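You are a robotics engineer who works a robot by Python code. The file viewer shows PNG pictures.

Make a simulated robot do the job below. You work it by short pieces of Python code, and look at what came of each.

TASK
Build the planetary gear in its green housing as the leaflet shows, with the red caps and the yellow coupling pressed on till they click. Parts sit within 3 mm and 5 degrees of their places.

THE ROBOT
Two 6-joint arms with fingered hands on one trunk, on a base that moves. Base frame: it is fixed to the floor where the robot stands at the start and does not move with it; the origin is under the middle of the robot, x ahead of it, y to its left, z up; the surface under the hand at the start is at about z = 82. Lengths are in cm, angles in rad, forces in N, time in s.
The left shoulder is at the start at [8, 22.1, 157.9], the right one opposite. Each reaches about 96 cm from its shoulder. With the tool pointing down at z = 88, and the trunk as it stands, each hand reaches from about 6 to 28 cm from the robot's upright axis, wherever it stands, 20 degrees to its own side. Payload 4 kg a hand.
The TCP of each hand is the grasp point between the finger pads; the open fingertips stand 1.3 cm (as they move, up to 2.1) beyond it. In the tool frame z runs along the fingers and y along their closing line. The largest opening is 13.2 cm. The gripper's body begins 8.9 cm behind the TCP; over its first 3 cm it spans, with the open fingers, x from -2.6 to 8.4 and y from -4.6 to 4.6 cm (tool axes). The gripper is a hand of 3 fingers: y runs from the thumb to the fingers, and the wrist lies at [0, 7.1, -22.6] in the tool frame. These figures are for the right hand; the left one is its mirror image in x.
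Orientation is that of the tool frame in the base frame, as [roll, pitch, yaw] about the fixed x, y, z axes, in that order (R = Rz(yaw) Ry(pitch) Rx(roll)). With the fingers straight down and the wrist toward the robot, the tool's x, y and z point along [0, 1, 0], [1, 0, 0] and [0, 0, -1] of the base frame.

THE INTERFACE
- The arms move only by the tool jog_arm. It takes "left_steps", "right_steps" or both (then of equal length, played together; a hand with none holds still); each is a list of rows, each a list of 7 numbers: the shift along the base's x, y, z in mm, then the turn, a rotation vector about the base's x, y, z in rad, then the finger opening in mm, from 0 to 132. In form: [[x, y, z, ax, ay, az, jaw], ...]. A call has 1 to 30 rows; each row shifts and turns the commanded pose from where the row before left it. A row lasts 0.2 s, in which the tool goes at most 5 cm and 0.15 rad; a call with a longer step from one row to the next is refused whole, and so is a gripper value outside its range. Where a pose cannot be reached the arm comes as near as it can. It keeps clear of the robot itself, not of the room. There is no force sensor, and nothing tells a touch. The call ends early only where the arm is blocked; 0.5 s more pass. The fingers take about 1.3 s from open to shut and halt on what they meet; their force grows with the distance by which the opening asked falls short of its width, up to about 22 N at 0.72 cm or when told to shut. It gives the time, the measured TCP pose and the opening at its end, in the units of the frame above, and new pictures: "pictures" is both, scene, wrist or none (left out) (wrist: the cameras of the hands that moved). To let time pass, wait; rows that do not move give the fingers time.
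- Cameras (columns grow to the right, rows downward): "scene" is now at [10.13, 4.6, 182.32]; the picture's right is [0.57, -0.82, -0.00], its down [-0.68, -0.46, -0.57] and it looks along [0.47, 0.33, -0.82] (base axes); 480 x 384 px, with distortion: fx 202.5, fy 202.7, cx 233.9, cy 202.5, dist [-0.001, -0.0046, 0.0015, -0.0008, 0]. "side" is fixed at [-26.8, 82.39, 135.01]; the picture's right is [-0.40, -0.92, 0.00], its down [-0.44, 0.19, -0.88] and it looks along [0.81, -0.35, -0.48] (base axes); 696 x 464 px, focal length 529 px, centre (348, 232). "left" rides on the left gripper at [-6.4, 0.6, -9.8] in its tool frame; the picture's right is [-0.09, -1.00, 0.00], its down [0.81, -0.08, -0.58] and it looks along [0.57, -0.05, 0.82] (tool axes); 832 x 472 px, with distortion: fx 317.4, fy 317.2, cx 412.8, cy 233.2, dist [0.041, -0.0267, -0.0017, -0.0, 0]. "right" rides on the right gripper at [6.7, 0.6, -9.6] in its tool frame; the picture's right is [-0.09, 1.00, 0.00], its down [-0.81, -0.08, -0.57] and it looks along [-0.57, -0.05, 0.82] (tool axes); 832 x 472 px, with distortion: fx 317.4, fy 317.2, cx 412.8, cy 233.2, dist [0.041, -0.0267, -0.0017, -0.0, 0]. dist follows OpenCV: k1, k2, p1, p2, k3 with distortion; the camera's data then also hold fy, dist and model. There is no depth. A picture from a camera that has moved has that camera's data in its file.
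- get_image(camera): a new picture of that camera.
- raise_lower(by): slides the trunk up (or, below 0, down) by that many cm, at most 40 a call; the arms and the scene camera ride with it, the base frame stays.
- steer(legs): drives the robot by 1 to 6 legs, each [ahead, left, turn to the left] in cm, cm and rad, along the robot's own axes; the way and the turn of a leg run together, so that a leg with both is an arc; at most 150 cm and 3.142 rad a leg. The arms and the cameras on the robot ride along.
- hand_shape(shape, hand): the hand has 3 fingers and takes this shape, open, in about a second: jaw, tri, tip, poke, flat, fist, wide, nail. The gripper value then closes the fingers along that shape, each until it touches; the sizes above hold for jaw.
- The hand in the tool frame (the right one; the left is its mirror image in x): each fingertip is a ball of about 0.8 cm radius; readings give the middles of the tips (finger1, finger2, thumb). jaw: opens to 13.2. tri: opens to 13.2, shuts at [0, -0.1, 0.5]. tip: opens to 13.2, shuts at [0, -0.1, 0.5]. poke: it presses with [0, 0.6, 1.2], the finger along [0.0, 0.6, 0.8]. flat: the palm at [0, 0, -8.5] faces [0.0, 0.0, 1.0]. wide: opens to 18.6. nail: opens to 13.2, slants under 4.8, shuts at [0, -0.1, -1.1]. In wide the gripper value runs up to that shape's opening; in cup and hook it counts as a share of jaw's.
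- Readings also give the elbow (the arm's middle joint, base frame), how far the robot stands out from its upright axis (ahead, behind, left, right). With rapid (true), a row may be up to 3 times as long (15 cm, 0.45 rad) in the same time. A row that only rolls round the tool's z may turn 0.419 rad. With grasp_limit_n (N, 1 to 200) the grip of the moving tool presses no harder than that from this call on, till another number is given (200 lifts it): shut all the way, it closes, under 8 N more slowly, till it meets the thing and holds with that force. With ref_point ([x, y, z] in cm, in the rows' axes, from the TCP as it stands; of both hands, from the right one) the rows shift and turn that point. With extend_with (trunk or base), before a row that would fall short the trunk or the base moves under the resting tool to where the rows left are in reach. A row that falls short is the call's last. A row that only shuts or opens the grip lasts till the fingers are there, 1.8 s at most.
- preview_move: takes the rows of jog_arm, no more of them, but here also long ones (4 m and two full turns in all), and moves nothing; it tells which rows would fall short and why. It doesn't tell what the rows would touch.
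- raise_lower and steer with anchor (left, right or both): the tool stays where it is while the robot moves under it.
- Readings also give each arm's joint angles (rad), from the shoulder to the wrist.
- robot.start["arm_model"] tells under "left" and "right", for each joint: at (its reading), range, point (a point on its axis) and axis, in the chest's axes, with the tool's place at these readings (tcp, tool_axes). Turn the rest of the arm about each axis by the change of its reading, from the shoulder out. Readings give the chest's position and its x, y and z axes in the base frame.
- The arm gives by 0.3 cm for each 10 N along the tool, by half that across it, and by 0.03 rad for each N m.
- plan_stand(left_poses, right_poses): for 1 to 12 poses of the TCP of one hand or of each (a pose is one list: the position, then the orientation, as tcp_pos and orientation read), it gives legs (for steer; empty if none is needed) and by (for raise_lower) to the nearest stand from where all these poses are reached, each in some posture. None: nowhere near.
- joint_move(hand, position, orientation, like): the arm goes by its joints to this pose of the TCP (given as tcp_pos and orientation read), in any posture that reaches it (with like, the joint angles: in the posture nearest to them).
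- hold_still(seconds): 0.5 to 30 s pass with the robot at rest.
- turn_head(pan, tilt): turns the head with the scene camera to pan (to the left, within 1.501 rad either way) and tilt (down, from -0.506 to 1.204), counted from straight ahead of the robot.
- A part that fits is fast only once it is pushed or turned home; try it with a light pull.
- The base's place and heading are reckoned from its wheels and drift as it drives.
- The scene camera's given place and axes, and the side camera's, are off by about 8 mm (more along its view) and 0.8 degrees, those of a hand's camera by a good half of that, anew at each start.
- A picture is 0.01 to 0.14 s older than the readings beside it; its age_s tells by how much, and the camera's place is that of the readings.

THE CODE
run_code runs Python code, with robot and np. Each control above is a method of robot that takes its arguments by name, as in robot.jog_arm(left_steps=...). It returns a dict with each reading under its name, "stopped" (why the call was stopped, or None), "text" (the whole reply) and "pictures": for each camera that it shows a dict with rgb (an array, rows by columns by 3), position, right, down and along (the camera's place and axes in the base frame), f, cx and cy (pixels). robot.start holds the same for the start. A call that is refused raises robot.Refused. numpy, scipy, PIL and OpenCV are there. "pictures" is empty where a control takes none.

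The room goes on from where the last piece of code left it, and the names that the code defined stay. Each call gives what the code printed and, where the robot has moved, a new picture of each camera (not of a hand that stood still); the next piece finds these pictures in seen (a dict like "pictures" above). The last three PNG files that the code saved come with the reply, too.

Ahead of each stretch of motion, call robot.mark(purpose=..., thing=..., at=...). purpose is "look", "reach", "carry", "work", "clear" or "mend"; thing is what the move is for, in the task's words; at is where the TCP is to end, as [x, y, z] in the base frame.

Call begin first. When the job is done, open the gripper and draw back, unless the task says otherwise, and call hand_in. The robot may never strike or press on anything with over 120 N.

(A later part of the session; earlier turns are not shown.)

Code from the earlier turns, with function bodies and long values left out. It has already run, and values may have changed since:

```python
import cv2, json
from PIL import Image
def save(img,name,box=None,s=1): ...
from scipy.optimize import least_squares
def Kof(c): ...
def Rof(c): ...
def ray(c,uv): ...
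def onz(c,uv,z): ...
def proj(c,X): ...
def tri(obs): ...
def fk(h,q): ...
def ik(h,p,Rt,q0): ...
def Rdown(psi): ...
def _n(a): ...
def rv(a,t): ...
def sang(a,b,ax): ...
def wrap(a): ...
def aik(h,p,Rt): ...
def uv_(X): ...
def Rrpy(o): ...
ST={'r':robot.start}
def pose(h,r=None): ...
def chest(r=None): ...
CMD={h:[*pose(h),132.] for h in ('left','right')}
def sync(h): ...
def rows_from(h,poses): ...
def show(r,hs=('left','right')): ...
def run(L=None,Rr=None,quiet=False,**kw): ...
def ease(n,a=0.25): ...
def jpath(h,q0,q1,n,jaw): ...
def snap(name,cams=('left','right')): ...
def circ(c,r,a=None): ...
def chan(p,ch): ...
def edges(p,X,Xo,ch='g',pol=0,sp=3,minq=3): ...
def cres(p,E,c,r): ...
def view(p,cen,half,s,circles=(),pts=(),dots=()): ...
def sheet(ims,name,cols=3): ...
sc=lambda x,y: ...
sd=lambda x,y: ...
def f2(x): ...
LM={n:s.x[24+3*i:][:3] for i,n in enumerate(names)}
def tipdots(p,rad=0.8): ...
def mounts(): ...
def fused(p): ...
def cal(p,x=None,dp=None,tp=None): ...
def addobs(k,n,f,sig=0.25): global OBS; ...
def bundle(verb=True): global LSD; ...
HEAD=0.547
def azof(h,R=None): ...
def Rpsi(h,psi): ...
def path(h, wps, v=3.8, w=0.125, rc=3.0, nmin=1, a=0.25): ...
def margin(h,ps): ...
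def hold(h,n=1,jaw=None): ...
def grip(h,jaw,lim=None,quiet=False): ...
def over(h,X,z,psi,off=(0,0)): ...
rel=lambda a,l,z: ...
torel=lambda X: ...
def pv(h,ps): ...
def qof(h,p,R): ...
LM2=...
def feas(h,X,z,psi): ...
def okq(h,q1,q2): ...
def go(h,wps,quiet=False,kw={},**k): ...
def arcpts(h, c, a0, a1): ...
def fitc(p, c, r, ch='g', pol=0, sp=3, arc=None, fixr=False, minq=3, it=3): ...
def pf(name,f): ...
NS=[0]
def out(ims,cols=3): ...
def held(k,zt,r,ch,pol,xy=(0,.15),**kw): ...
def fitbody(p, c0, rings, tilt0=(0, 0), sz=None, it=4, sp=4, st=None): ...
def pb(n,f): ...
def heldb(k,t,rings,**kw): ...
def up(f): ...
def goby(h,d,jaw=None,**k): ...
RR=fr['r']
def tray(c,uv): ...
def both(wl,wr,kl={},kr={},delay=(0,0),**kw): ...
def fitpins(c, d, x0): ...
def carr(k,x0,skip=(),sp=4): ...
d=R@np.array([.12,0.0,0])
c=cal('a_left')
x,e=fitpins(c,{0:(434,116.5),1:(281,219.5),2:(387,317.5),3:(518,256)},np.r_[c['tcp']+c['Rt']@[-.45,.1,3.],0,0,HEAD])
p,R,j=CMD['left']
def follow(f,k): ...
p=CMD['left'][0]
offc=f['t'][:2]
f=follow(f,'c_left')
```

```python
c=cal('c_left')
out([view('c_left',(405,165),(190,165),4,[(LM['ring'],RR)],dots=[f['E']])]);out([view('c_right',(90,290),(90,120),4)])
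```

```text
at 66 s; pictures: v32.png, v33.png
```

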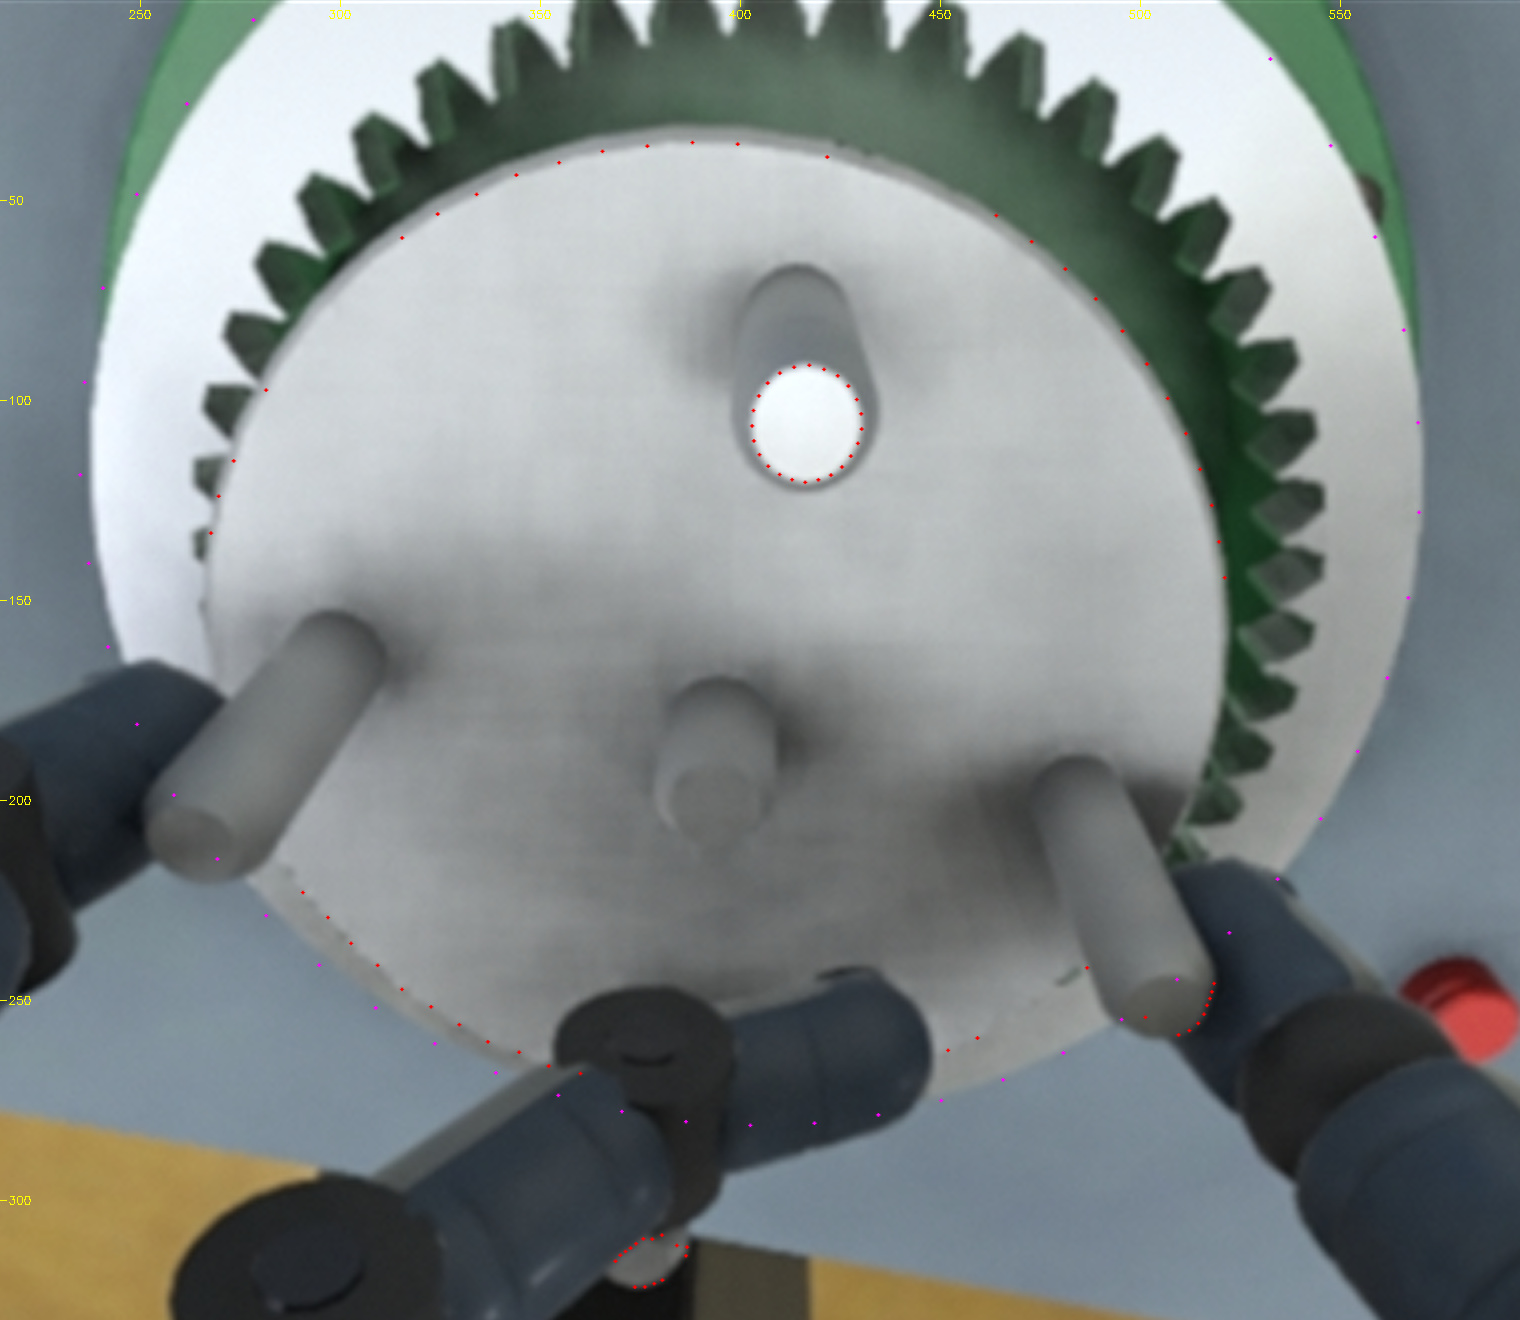

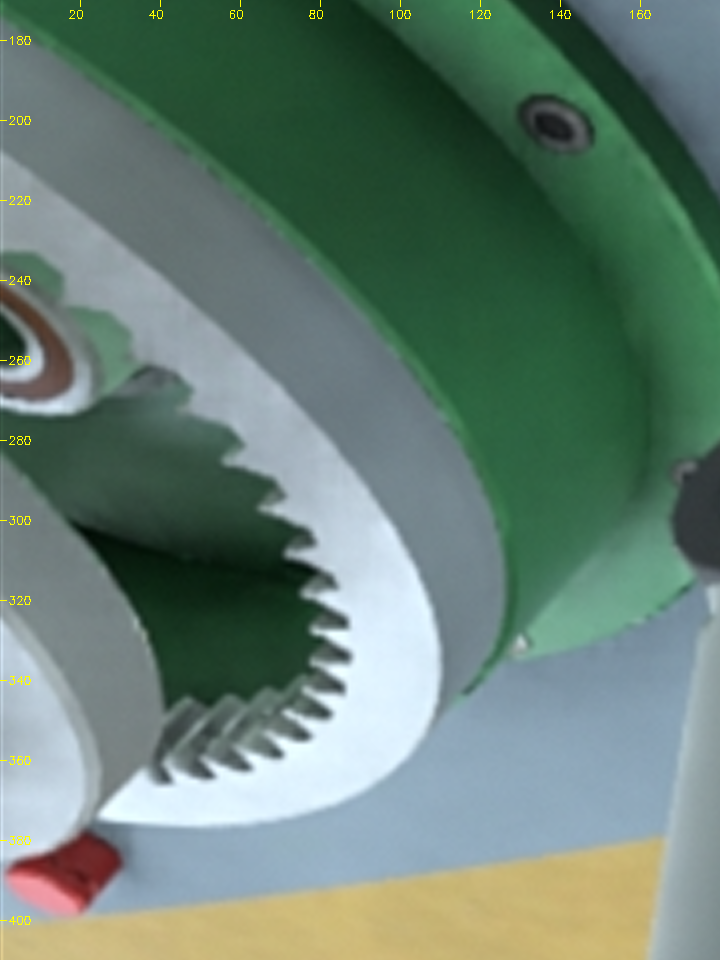

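```python
# generic rigid body of horizontal circles: element = dict(l=local centre, r, ch, pol, arcs)
def bodyR(x): return cv2.Rodrigues(np.r_[x[3:5],0.])[0]@cv2.Rodrigues(np.array([0,0,x[5]]))[0]
def bedges(c,x,els,sp):
    Rm=bodyR(x);o_=Rm.T@(c['position']-x[:3]);ob=[]
    for e in els:
        d=o_-e['l'];a0=np.arctan2(d[1],d[0]);Es=[]
        for u,v in e['arcs']:
            b=a0+np.radians(np.linspace(u,v,max(6,int(np.radians(v-u)*e['r']**.5*7))))
            Es.append(edges(c,x[:3]+circ(e['l'],e['r'],b)@Rm.T,x[:3]+circ(e['l'],e['r']*1.05,b)@Rm.T,e['ch'],e['pol'],sp,minq=1.5))
        E=np.vstack(Es);ob.append((E,ray(c,E) if len(E) else None))
    return ob
def bres(c,x,els,ob):
    Rm=bodyR(x);o_=Rm.T@(c['position']-x[:3]);o=[]
    for e,(E,D) in zip(els,ob):
        if not len(E): o.append(np.zeros(0));continue
        l=e['l'];Dl=D@Rm;X=o_+Dl*((l[2]-o_[2])/Dl[:,2])[:,None]-l;b=np.arctan2(X[:,1],X[:,0])
        u=proj(c,x[:3]+circ(l,e['r'],b)@Rm.T);t=proj(c,x[:3]+circ(l,e['r'],b+1e-3)@Rm.T)-u;t/=np.linalg.norm(t,axis=1)[:,None]
        o.append((E-u)[:,0]*t[:,1]-(E-u)[:,1]*t[:,0])
    return o
def bfit(k,x0,els,sp=2.5,free=(0,1,2,3,4,5),it=4):
    c=cal(k) if isinstance(k,str) else k;x=np.array(x0,float);free=list(free)
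    def mk(y): z=x.copy();z[free]=y;return z
    for i in range(it):
        ob=bedges(c,x,els,sp if i==0 else 1.5)
        x=mk(least_squares(lambda y:np.concatenate(bres(c,mk(y),els,ob)),x[free],loss='soft_l1',f_scale=.4).x)
    rs=bres(c,x,els,ob)
    f=dict(x=x,c=x[:3],tilt=x[3:5],E=np.vstack([o[0] for o in ob]),rms=float(np.median(abs(np.concatenate(rs)))*1.48),ob=ob,rs=rs,cam=c)
    if 'tcp' in c: f['t']=c['Rt'].T@(x[:3]-c['tcp']);f['tt']=np.degrees(c['Rt'].T@np.r_[x[3:5],0])[:2];f['Rb']=c['Rt'].T@bodyR(x)
    return f
def el(l,r,ch,pol,arcs=None): return dict(l=np.array(l,float),r=r,ch=ch,pol=pol,arcs=arcs or [(-180,170)])
PINXY=[(4,0),(0,4),(-4,0),(0,-4)]
CARR=[el((0,0,0),5.29,'g',-1,[(-55,55)]),el((0,0,-.9),5.4,'g',-1,[(-50,50)]),el((0,0,-.1),5.4,'g',-1,[(-85,-65),(65,90)]),el((0,0,0),5.33,'g',0,[(125,155),(212,240)])]
CARR+=[el((*PINXY[i],0),.45,'g',1,[(-75,75)]) for i in (0,1,3)]+[el((0,0,0),.55,'g',1,[(-75,75)])]
CARR+=[el((*PINXY[i],4.02),.345,'g',0) for i in range(4)]
xa=carr('a_left',np.r_[36.02,67.02,85.0,0,0,HEAD-.015])['x'];xa[3:5]=0
fa=bfit('a_left',xa,CARR,free=(0,1,2,5),sp=1.5);pb('a',fa)
def tune(f,els):
    for e,o in zip(els,f['ob']):
        if len(o[0])>3: e['r']=float(least_squares(lambda r:bres(f['cam'],f['x'],[dict(e,r=r[0])],[o])[0],[e['r']],loss='soft_l1',f_scale=.3).x[0])
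    print([round(e['r'],3) for e in els])
tune(fa,CARR);fa=bfit('a_left',fa['x'],CARR,sp=1.5);pb('a',fa)
c=cal('c_left');x,e=fitpins(c,{0:(416.7,105.7),1:(262.5,211),2:(377,315.5),3:(505.5,251.5),'c':(393.5,201)},f['x']);print(x[:3],np.degrees(x[3:5]),e)
fc=bfit('c_left',x,CARR,sp=2);pb('c',fc)
out([view('a_left',(400,175),(145,155),2.7,dots=[fa['E']]),view('c_left',(395,175),(145,155),2.7,dots=[fc['E']])])
```

```text
a c [35.995, 67.0, 85.004] tool [-0.617, 0.061, 2.896] tilt [0.0, 0.0] rms 0.44 n 222
[5.288, 5.382, 5.393, 5.331, 0.484, 0.474, 0.455, 0.573, 0.349, 0.352, 0.353, 0.358]
a c [35.997, 66.993, 85.005] tool [-0.615, 0.055, 2.895] tilt [0.2, 0.0] rms 0.22 n 225
[56.9  43.86 88.63] [-1.22  1.2 ] [-0.26 -0.16  0.97  0.87 -2.35 -0.33  1.19 -0.47  0.11  0.  ]
c c [56.898, 43.843, 88.632] tool [-0.715, 0.549, 2.899] tilt [0.4, 1.7] rms 0.30 n 194
at 66 s; pictures: v34.png
```

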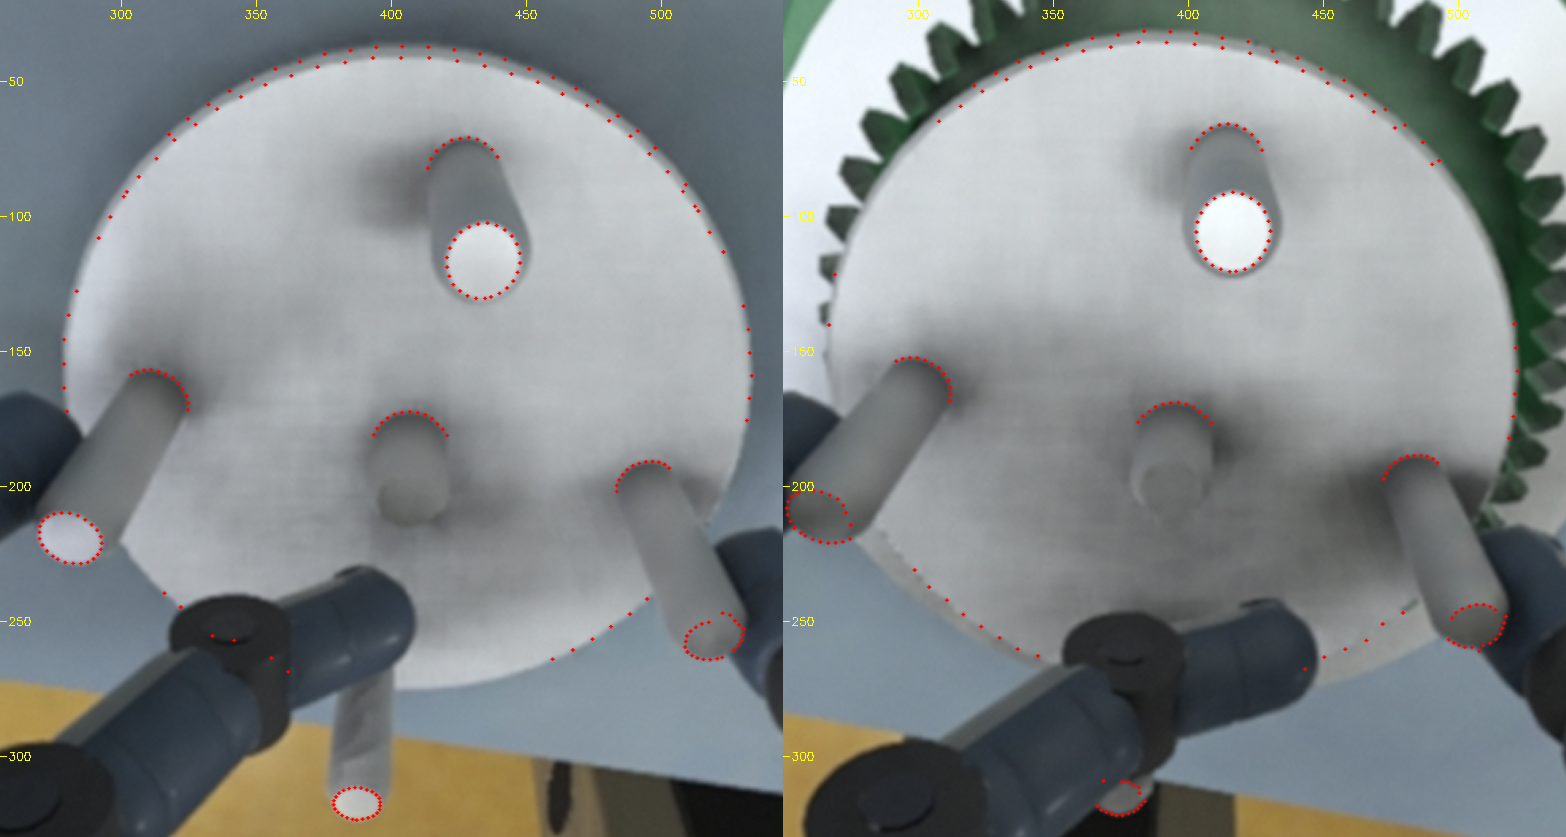

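```python
RINGL=[el((0,0,0),RR,'col',0,[(-100,-40),(40,105),(140,160)])]
g=bfit('c_left',np.r_[LM['ring'],0,0,0],RINGL,sp=4,free=(0,1,2));pb('ring',g)
tip=fc['c']-2.4*up(fc);bear=g['c']+[0,0,-2.52];print('tip',tip,'bearing',bear)
d=bear+[0,0,.45]-tip;print(d)
p=CMD['left'][0]
go('left',[(p+[d[0],d[1],-.3],None,None),(p+d,None,None)],v=.9)
print(ST['r']['left_fingertips'])
snap('d',['left','right'])
def track(f,k,els,sp=3):
    c=cal(k);Rb=c['Rt']@f['Rb'];u=Rb[:,2];tl=np.array([-u[1],u[0]]);x=np.r_[c['tcp']+c['Rt']@f['t'],tl,np.arctan2(Rb[1,0],Rb[0,0])]
    return bfit(k,x,els,sp=sp)
fc=track(fc,'d_left',CARR);pb('d',fc)
g=bfit('d_left',np.r_[LM['ring'],0,0,0],RINGL,sp=4,free=(0,1,2));pb('ring',g)
tip=fc['c']-2.4*up(fc);bear=g['c']+[0,0,-2.52];print('tip-bearing',tip-bear,np.degrees(fc['tilt']))
out([view('d_left',(405,165),(200,165),3,dots=[fc['E'],g['E']])])
```

```text
ring c [57.173, 43.475, 86.723] tool [-0.688, 0.098, 4.81] tilt [0.0, 0.0] rms 0.14 n 45
tip [56.86 43.78 86.23] bearing [57.17 43.48 84.2 ]
[ 0.32 -0.31 -1.58]
t 67.1 stopped None chest [26.92, 23.59, 156.01]
  left [56.99 42.49 89.96] err [-0.06 -0.04 -0.06] rot [-0.47  0.05 -0.17] w 5.48 q [-0.499, -0.195, 0.0, 1.707, 0.602, -1.112, 2.079]
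[[-1.22, 5.65, 0.41], [1.21, -0.9, -0.19], [0.02, -4.48, 0.27]]
d c [57.167, 43.546, 87.029] tool [-0.706, 0.558, 2.899] tilt [0.3, 2.0] rms 0.35 n 211
ring c [57.135, 43.498, 86.722] tool [-0.651, 0.544, 3.206] tilt [0.0, 0.0] rms 0.17 n 42
tip-bearing [-0.02 -0.02  0.43] [-1.59  1.31]
at 67 s; pictures: scene, left, side, v35.png
```

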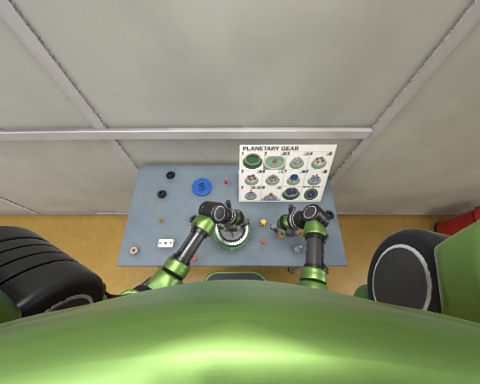

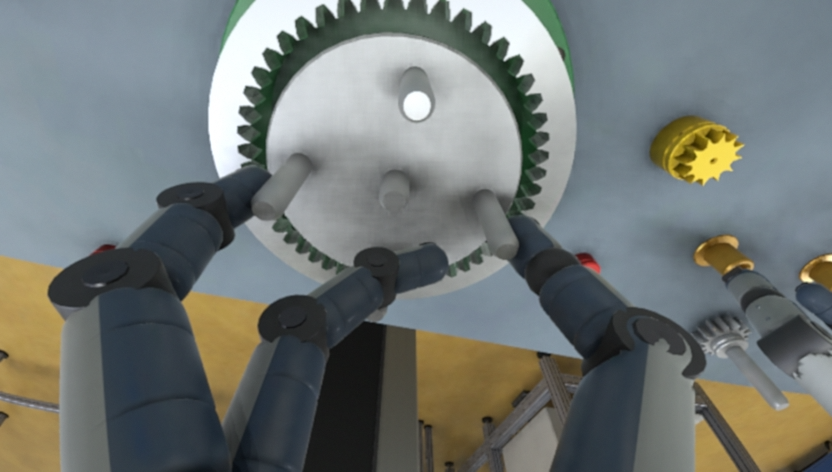

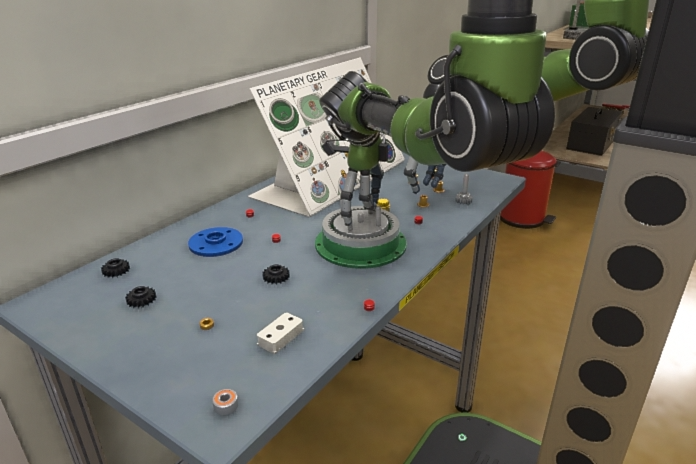

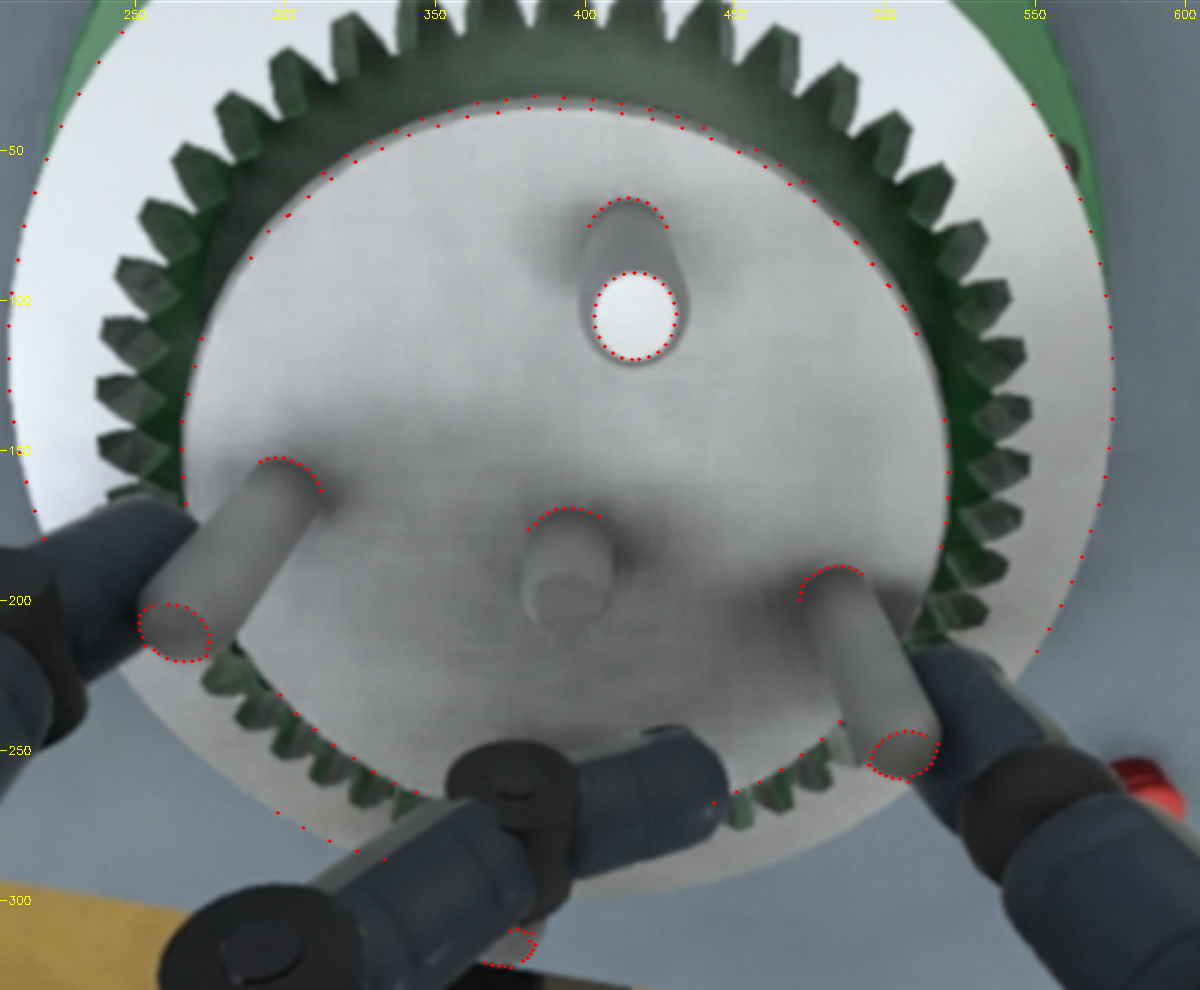

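```python
p=CMD['left'][0]
go('left',[(p+[0.02,0.02,-.7],None,None),(p+[-.03,-.04,-1.5],None,None)],v=.35,rc=.3)
print(ST['r']['left_fingertips'])
snap('e',['left'])
fc=track(fc,'e_left',CARR);pb('e',fc)
g=bfit('e_left',np.r_[LM['ring'],0,0,0],RINGL,sp=4,free=(0,1,2));pb('ring',g)
print('plate-ring',fc['c']-g['c'],np.degrees(fc['tilt']))
out([view('e_left',(405,165),(220,165),2.6,dots=[fc['E'],g['E']])])
```

```text
t 68.4 stopped None chest [26.91, 23.6, 156.01]
  left [57.09 42.75 88.62] err [0.07 0.26 0.1 ] rot [-0.47  0.05 -0.17] w 5.48 q [-0.501, -0.187, 0.0, 1.656, 0.614, -1.077, 2.054]
[[-1.22, 5.65, 0.41], [1.21, -0.9, -0.19], [0.02, -4.48, 0.27]]
e c [57.236, 43.584, 85.669] tool [-0.721, 0.558, 2.908] tilt [0.3, 1.7] rms 0.38 n 201
ring c [57.131, 43.583, 86.795] tool [-0.637, 0.622, 1.783] tilt [0.0, 0.0] rms 0.15 n 42
plate-ring [ 0.11  0.   -1.13] [-1.39  1.09]
at 68 s; pictures: scene, left, side, v36.png
```

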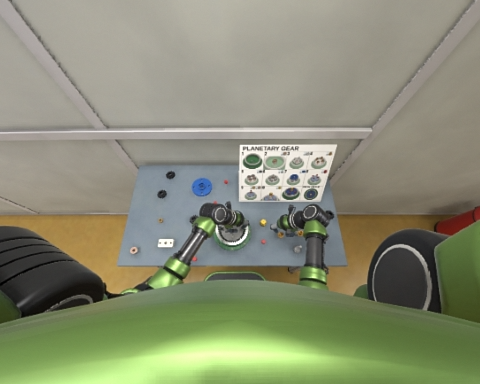

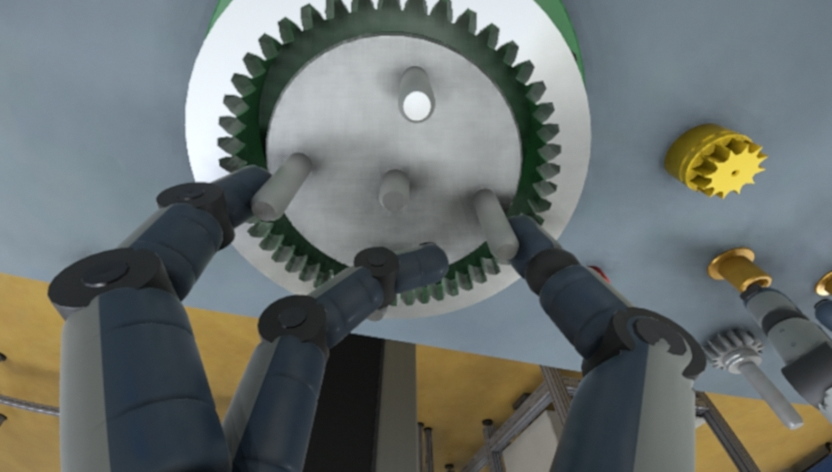

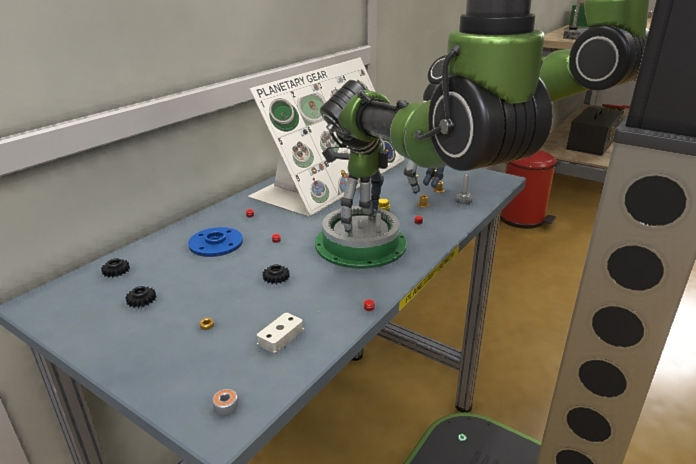

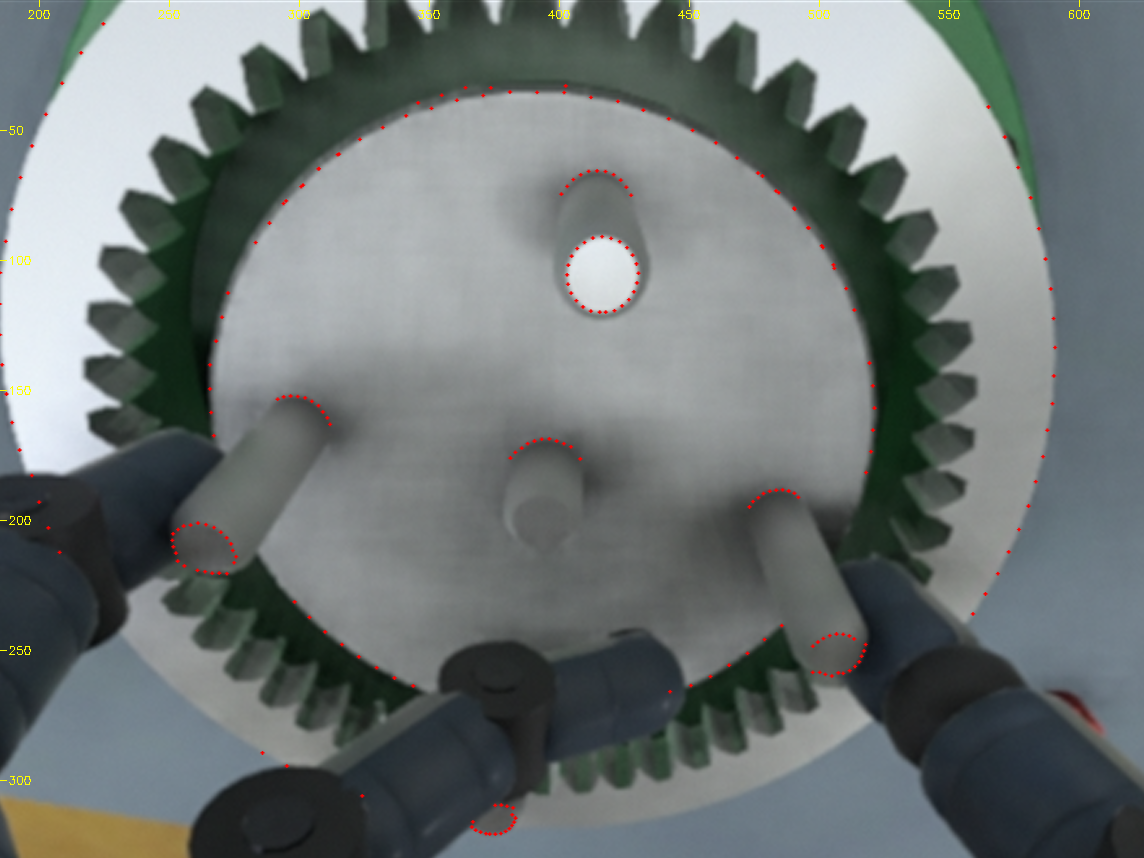

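```python
robot.mark(purpose='clear',thing='carrier',at=list(CMD['left'][0]+[0,0,5]))
run(L=hold('left',3),grasp_limit_n=2,quiet=True)
grip('left',100,quiet=True)
goby('left',[0,0,5.5],v=2)
snap('f',['left'])
x=fc['x'].copy();x[:3]=LM['ring']+[0,0,-1.45];x[3:5]=0
CARF=[el((0,0,0),5.29,'g',-1,[(-55,55)]),el((0,0,-.1),5.39,'g',-1,[(-105,-65),(65,105)]),el((0,0,0),5.33,'g',-1,[(125,235)])]+[el((*PINXY[i],0),.47,'g',1,[(-75,75)]) for i in range(4)]+[el((0,0,0),.57,'g',1,[(-75,75)])]+[el((*PINXY[i],4.02),.35,'g',0) for i in range(4)]
RINGF=[el((0,0,0),RR,'col',0,[(-115,-30),(30,115),(160,200)])]
g=bfit('f_left',np.r_[LM['ring'],0,0,0],RINGF,sp=4,free=(0,1,2));pb('ring',g)
x[:3]=g['c']+[0,0,-1.45];fc=bfit('f_left',x,CARF,sp=4);pb('f',fc)
print('plate-ring',fc['c']-g['c'],np.degrees(fc['tilt']),np.degrees(fc['x'][5]-HEAD))
out([view('f_left',(405,145),(200,145),3,dots=[fc['E'],g['E']])])
```

```text
tips [[-1.22, 5.89, 0.49], [1.13, 5.82, 0.46], [0.0, -5.88, 0.47]]
t 72.6 stopped None chest [26.78, 23.61, 155.88]
  left [56.94 42.68 94.05] err [-0.08  0.19  0.03] rot [-0.39 -0.04 -0.11] w 9.95 q [-0.496, -0.209, 0.0, 1.836, 0.574, -1.21, 2.145]
ring c [57.176, 43.544, 86.784] tool [-0.609, 0.463, 7.248] tilt [0.0, 0.0] rms 0.11 n 66
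f c [57.283, 43.554, 85.419] tool [-0.698, 0.405, 8.612] tilt [0.2, 0.0] rms 0.25 n 215
plate-ring [ 0.11  0.01 -1.36] [-0.16 -0.13] 3.563604200064996
at 73 s; pictures: scene, left, side, v37.png
```

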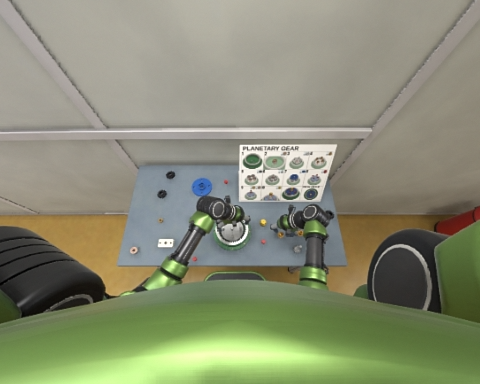

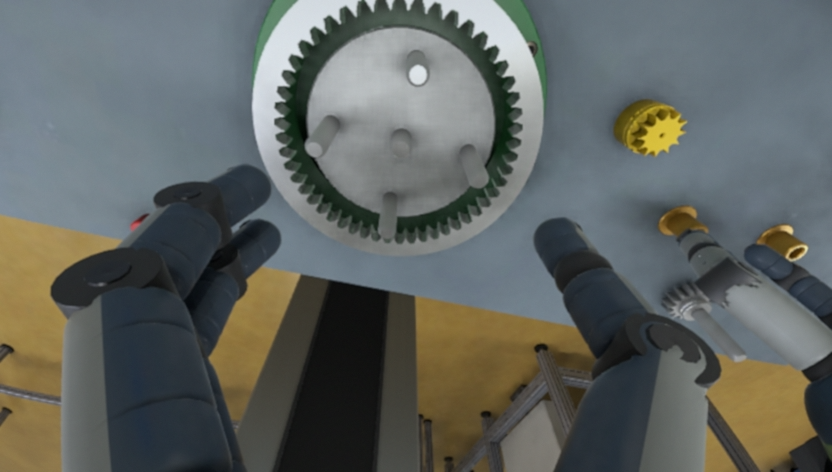

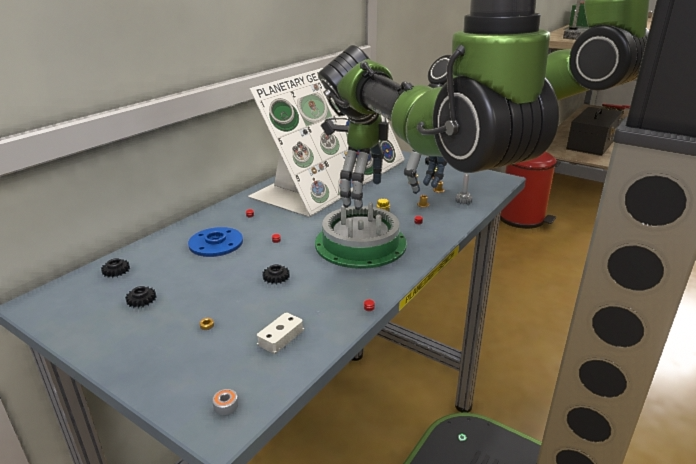

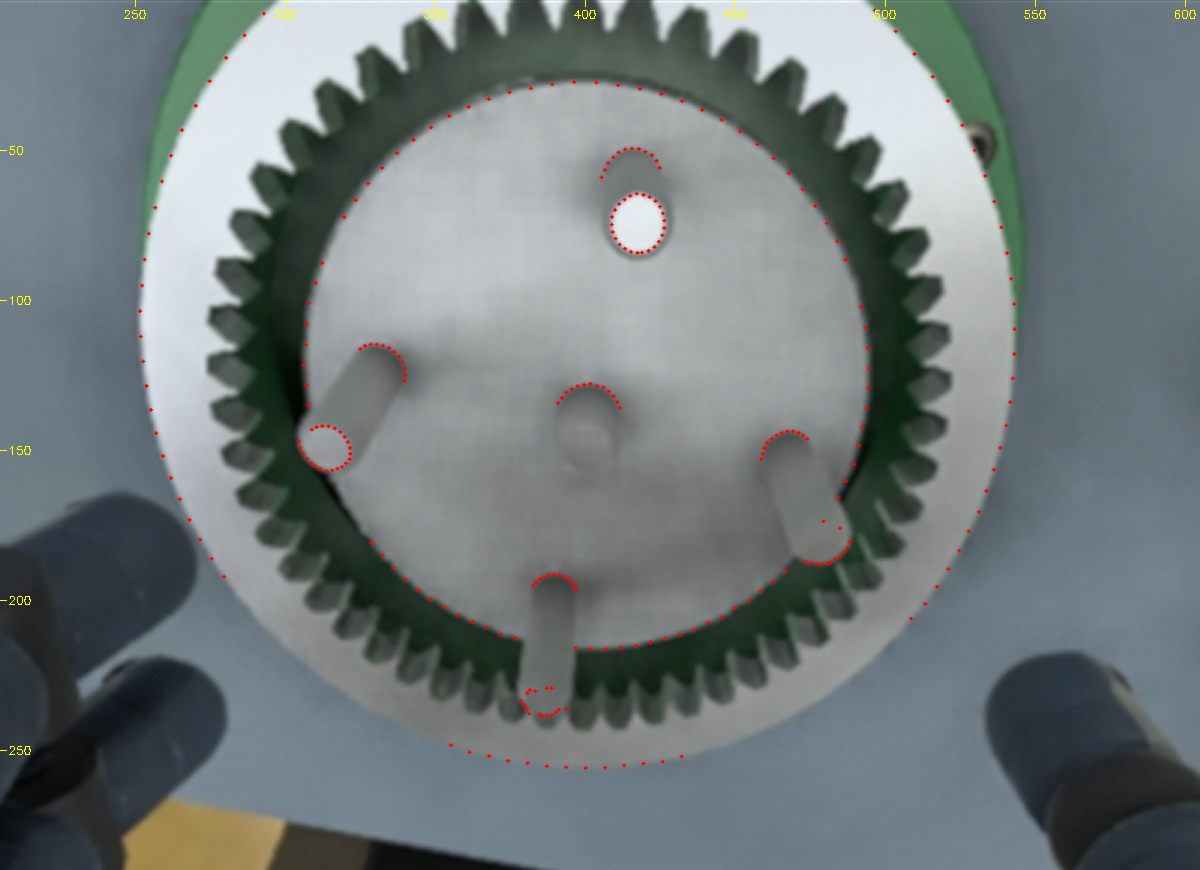

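```python
CX=fc['x'].copy();CX[:3]=LM['ring']+(fc['c']-g['c']);CX[3:5]=0;DC=fc['c']-g['c']
addobs('f_left','ring',g,.3);addobs('c_left','ring',bfit('c_left',np.r_[LM['ring'],0,0,0],RINGL,sp=4,free=(0,1,2)),.3)
for k in ('f_left','c_left'):
    u=proj(cal(k),LM['coup']);print(k,u)
addobs('f_left','coup',(661.5,134.5),.5);addobs('c_left','coup',(698.5,148.5),.5)
bundle(False);print(LM['ring'],LM['b1'],LM['coup'])
# bushing model from the hover picture
BUSH=[el((0,0,0),.52,'g',1),el((0,0,-.08),.87,'rb',0,[(100,260)]),el((0,0,-2.1),1.35,'rb',-1,[(-75,75)]),el((0,0,-1.87),1.35,'rb',-1,[(-115,-85),(85,115)])]
fb=bfit('c_right',np.r_[LM['b1'],0,0,0],BUSH,sp=3,free=(0,1));pb('b1',fb);tune(fb,BUSH)
fb=bfit('c_right',fb['x'],BUSH,sp=2,free=(0,1,2,3,4));pb('b1',fb)
for n,k,uv in (('g3','M_left',(694,184)),): print(onz(cal(k),uv,83.8))
G3=tri([(cal('M_left'),(694,185)),(cal('F_right'),(78,126)),(cal('S0_side'),(276,268.3)),(cal('B_left'),(654,260))]);print(G3)
out([view('c_right',(427,160),45,8,dots=[fb['E']]),view('M_left',(683,175),(60,50),6),view('F_right',(93,118),(60,55),6)])
```

```text
f_left [659.63 135.13]
c_left [696.14 148.33]
rms 0.4731124419735352
[57.13 43.52 86.82] [67.83 22.57 84.04] [68.49 32.63 84.58]
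b1 c [67.809, 22.566, 84.036] tool [-0.1, 0.252, 3.214] tilt [0.0, 0.0] rms 0.55 n 80
[0.526, 0.903, 1.361, 1.371]
b1 c [67.837, 22.576, 84.072] tool [-0.071, 0.254, 3.179] tilt [0.1, -0.7] rms 0.21 n 80
[52.57 62.75 83.8 ]
(array([52.56, 62.57, 83.83]), [array([-0.86,  2.  ]), array([-0.31, -0.87]), array([-0.46, -0.43]), array([-1.17, -0.89])])
at 73 s; pictures: none, as the robot has not moved
```

```python
def out(ims,cols=3):
    NS[0]+=1;n='v%d.png'%NS[0];sheet(ims,n,cols);im=Image.open(n);s=1900/max(im.size)
    if s<1: im.resize((int(im.size[0]*s),int(im.size[1]*s)),Image.LANCZOS).save(n)
LM2['g3']=G3[0]
robot.mark(purpose='reach',thing='bushing',at=list(over('right',LM['b1'],83.95,100,(0,.2))))
d=fb['cam']['Rt']@np.array([-.07,.05,0]);p=CMD['right'][0];print(p,fb['cam']['tcp'])
pl_=CMD['left'][0]
both([(over('left',LM2['g3'],95,110,(0,.1)),110,66)],[(p+d+[0,0,-1.5],None,30),(p+d+[0,0,83.97-fb['cam']['tcp'][2]],None,26)],kr=dict(v=1.2),delay=(0,3))
grip('right',0,5)
run(Rr=hold('right',2));print(ST['r']['right_fingertips'])
snap('g')
fb=bfit('g_right',np.r_[LM['b1'],0,0,0],BUSH[:1]+BUSH[2:3],sp=5,free=(0,1));pb('b1',fb)
out([view('g_right',(427,200),70,5,dots=[fb['E']]),view('g_left',LM2['g3'],50,7)])
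```

```text
[67.74 22.74 87.2 ] [67.81 22.84 87.25]
t 74.4 stopped None chest [26.91, 23.48, 155.82]
  left [52.75 62.5  94.93] err [ 0.11 -0.01 -0.07] rot [-0.33 -0.14 -0.14] w 6.64 q [0.136, -0.154, 0.0, 1.812, 0.686, -1.508, 1.787]
  right [67.78 22.78 83.94] err [0.08 0.11 0.02] rot [-0.01 -0.07  0.32] w 2.59 q [0.265, -0.26, 0.0, 1.583, 0.7, -1.436, 1.34]
t 75.6 stopped None chest [26.91, 23.47, 155.82]
  right [67.78 22.79 83.93] err [0.08 0.12 0.01] rot [-0.05  0.04  0.32] w 0.75 q [0.264, -0.26, 0.0, 1.581, 0.7, -1.436, 1.34]
  tips [[1.18, 1.23, 0.55], [-1.16, 1.35, 0.52], [0.07, -1.19, 0.49]]
t 76.1 stopped None chest [26.91, 23.47, 155.82]
  right [67.78 22.79 83.93] err [0.08 0.12 0.01] rot [-0.01 -0.07  0.32] w 0.74 q [0.264, -0.26, 0.0, 1.581, 0.7, -1.436, 1.34]
[[1.18, 1.23, 0.55], [-1.16, 1.35, 0.52], [0.07, -1.19, 0.49]]
b1 c [67.876, 22.468, 84.036] tool [-0.045, 0.36, -0.095] tilt [0.0, 0.0] rms 0.33 n 45
at 76 s; pictures: scene, right, left, side, v39.png
```

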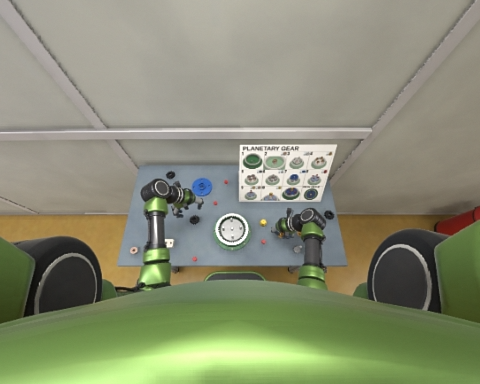

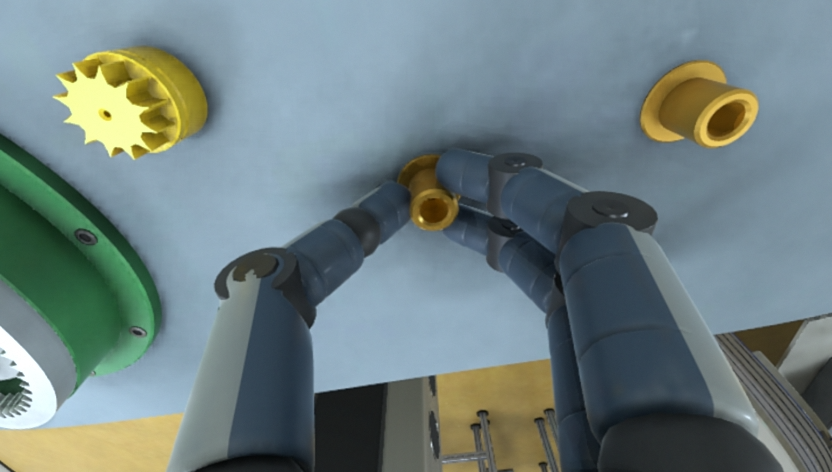

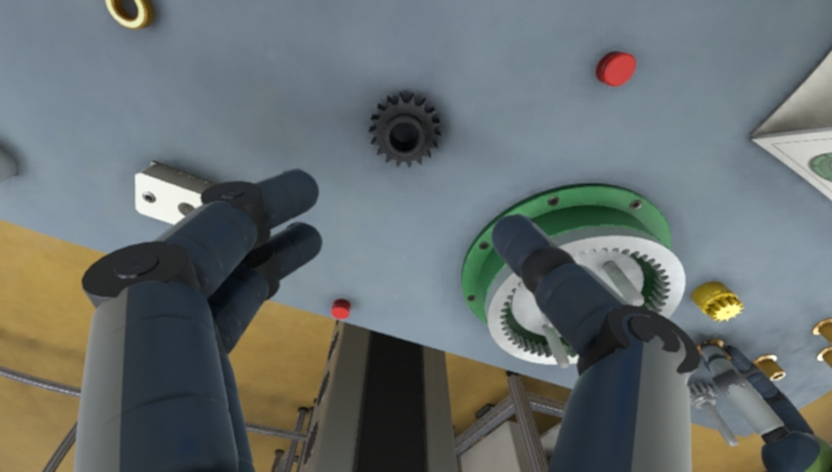

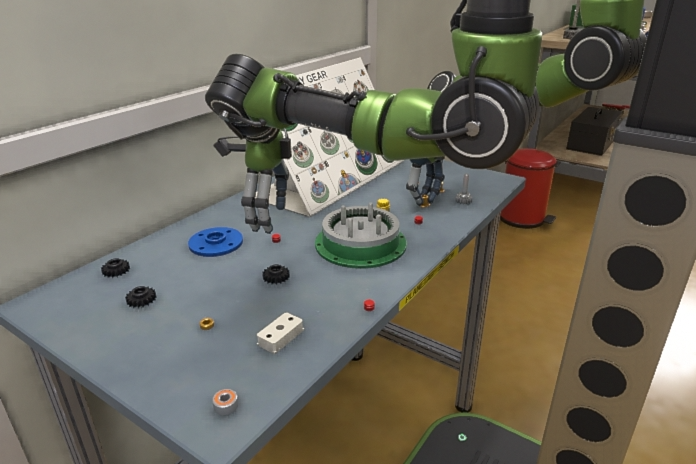

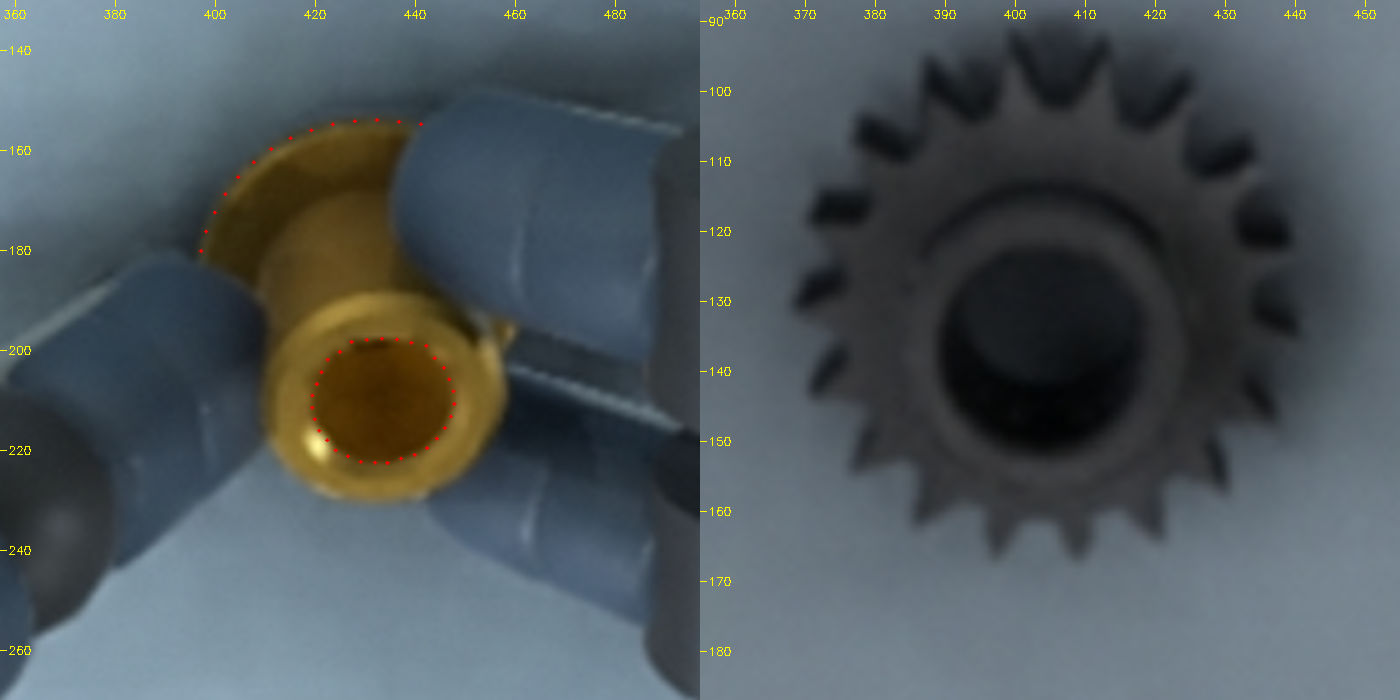

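```python
def handcaps(c,m=.2):
    out_=[];T=lambda v:c['tcp']+c['Rt']@np.array(v,float)
    for i,t in enumerate(c['tips']):
        if i<2:
            yp=min(3.3+.62*t[1],5.2+.12*t[1]);ch=[t,(t[0],t[1]+1.45-.17*t[1],-.9),(t[0],yp,-4.4),(t[0],3.8,-9)];rs=(.85,1.05,1.25)
        else:
            y=-t[1];ch=[t,(0,-(y+1.1-.12*y),-1.1),(0,-min(3.9+.5*y,5.3+.12*y),-4.),(0,-4.,-9)];rs=(.85,1.0,1.3)
        out_+=[(T(a),T(b),r+m) for a,b,r in zip(ch[:-1],ch[1:],rs)]
    return out_
def hidden(c,X,caps):
    o=c['position'];hid=np.zeros(len(X),bool);D=X-o;L=np.linalg.norm(D,axis=1);D=D/L[:,None]
    for a,b,r in caps:
        Q=a+np.linspace(0,1,max(2,int(np.linalg.norm(b-a)/.2)))[:,None]*(b-a)-o
        s=np.clip(D@Q.T,0,(L-r-.05)[:,None]);d2=(Q**2).sum(1)[None]-2*s*(D@Q.T)+s*s
        hid|=(d2.min(1)<r*r)
    return hid
def bedges(c,x,els,sp):
    Rm=bodyR(x);o_=Rm.T@(c['position']-x[:3]);ob=[];caps=c.get('caps')
    for e in els:
        d=o_-e['l'];a0=np.arctan2(d[1],d[0]);Es=[]
        for u,v in e['arcs']:
            b=a0+np.radians(np.linspace(u,v,max(6,int(np.radians(v-u)*e['r']**.5*9))))
            Es.append(edges(c,x[:3]+circ(e['l'],e['r'],b)@Rm.T,x[:3]+circ(e['l'],e['r']*1.05,b)@Rm.T,e['ch'],e['pol'],sp,minq=1.5))
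        E=np.vstack(Es);D=ray(c,E) if len(E) else None
        if len(E) and caps:
            Dl=D@Rm;X=c['position']+D*((e['l'][2]-o_[2])/Dl[:,2])[:,None];k=~hidden(c,X,caps);E,D=E[k],D[k]
        ob.append((E,D))
    return ob
def occ(k,extra=(),m=.2):
    c=cal(k);c['caps']=handcaps(c,m)+list(extra);return c
def pin(i,x=None,z=4.02): x=CX if x is None else x;return x[:3]+bodyR(x)@np.array([*PINXY[i],z])
def cylcaps(top,bot,r):  # a flat-ended cylinder, roughly, as a bundle of thin capsules
    if r<.7: return [(top,bot,r)]
    return [(top+v,bot+v,.4) for rr in np.arange(r-.35,0,-.6) for v in circ([0,0,0],rr,np.linspace(0,6.283,int(rr*14)+3,endpoint=False))]
RINGA=[el((0,0,0),RR,'col',0)]
def locate(k,extra=(),els=None,skip=()):
    c=occ(k,extra);pins=[(pin(i,z=0),pin(i,z=3.6),.6) for i in range(4)];c['caps']+=pins
    g=bfit(c,np.r_[LM['ring'],0,0,0],RINGA,sp=5,free=(0,1,2))
    return c,g
CARF[-4:]=[el((*PINXY[i],4.02),.35,'g',0) for i in range(4)]
def loc_carrier(k,extra=(),els=None):
    c,g=locate(k,extra);x=CX.copy();x[:3]=g['c']+DC
    f=bfit(occ(k,extra),x,els or CARF,sp=3,free=(0,1,2,5));return g,f
BUSHH=[el((0,0,0),.526,'g',1),el((0,0,-2.1),1.361,'rb',-1,[(-75,75)]),el((0,0,-.08),.9,'rb',-1,[(130,230)])]
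def heldfit(k,t,els,Rb=None,sp=4,free=(0,1,2,3,4),m=.05):
    c=occ(k,m=m);Rw=c['Rt']@(np.diag([1,-1,-1.]) if Rb is None else Rb);u=Rw[:,2]
    return bfit(c,np.r_[c['tcp']+c['Rt']@np.array(t,float),-u[1],u[0],np.arctan2(Rw[1,0],Rw[0,0])],els,sp=sp,free=free)
robot.mark(purpose='carry',thing='bushing',at=list(over('right',pin(0),88.5,100,(-.04,.36))))
p=CMD['right'][0]
go('right',[(np.r_[p[:2],94],None,None),(over('right',pin(0),94,100,(-.04,.36)),100,None),(over('right',pin(0),91.95,100,(-.04,.36)),100,None)],rc=4)
print(ST['r']['right_fingertips'])
snap('h')
fb=heldfit('h_right',(-.04,.36,-.09),BUSHH);pb('bush',fb);bot=fb['c']-2.12*up(fb)
g,fc=loc_carrier('h_right',cylcaps(fb['c'],bot,1.0)+cylcaps(bot+[0,0,.1],bot,1.45));pb('ring',g);pb('carr',fc);print(fc['c']-g['c'],np.degrees(fc['x'][5]-HEAD))
print('bottom-pin',bot-pin(0,fc['x']))
out([view('h_right',(425,220),(220,200),3,dots=[fb['E'],g['E'],fc['E']])])
```

```text
t 78.9 stopped None chest [26.92, 23.51, 155.82]
  right [60.39 46.32 92.23] err [-0.02  0.15  0.28] rot [-0.16 -0.    0.32] w 0.69 q [-0.497, -0.065, 0.0, 1.644, 0.578, -1.169, 2.122]
[[1.18, 1.23, 0.55], [-1.18, 1.4, 0.57], [0.0, -1.31, 0.5]]
bush c [60.613, 46.044, 92.313] tool [0.014, 0.314, -0.142] tilt [0.1, -1.8] rms 0.22 n 69
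ring c [57.185, 43.643, 86.787] tool [-4.057, 1.259, 5.389] tilt [0.0, 0.0] rms 0.22 n 99
carr c [57.299, 43.641, 85.38] tool [-3.952, 1.298, 6.796] tilt [0.0, 0.0] rms 0.27 n 128
[ 0.11 -0.   -1.41] 3.946924115309066
bottom-pin [-0.01  0.07  0.79]
at 79 s; pictures: scene, right, side, v40.png
```

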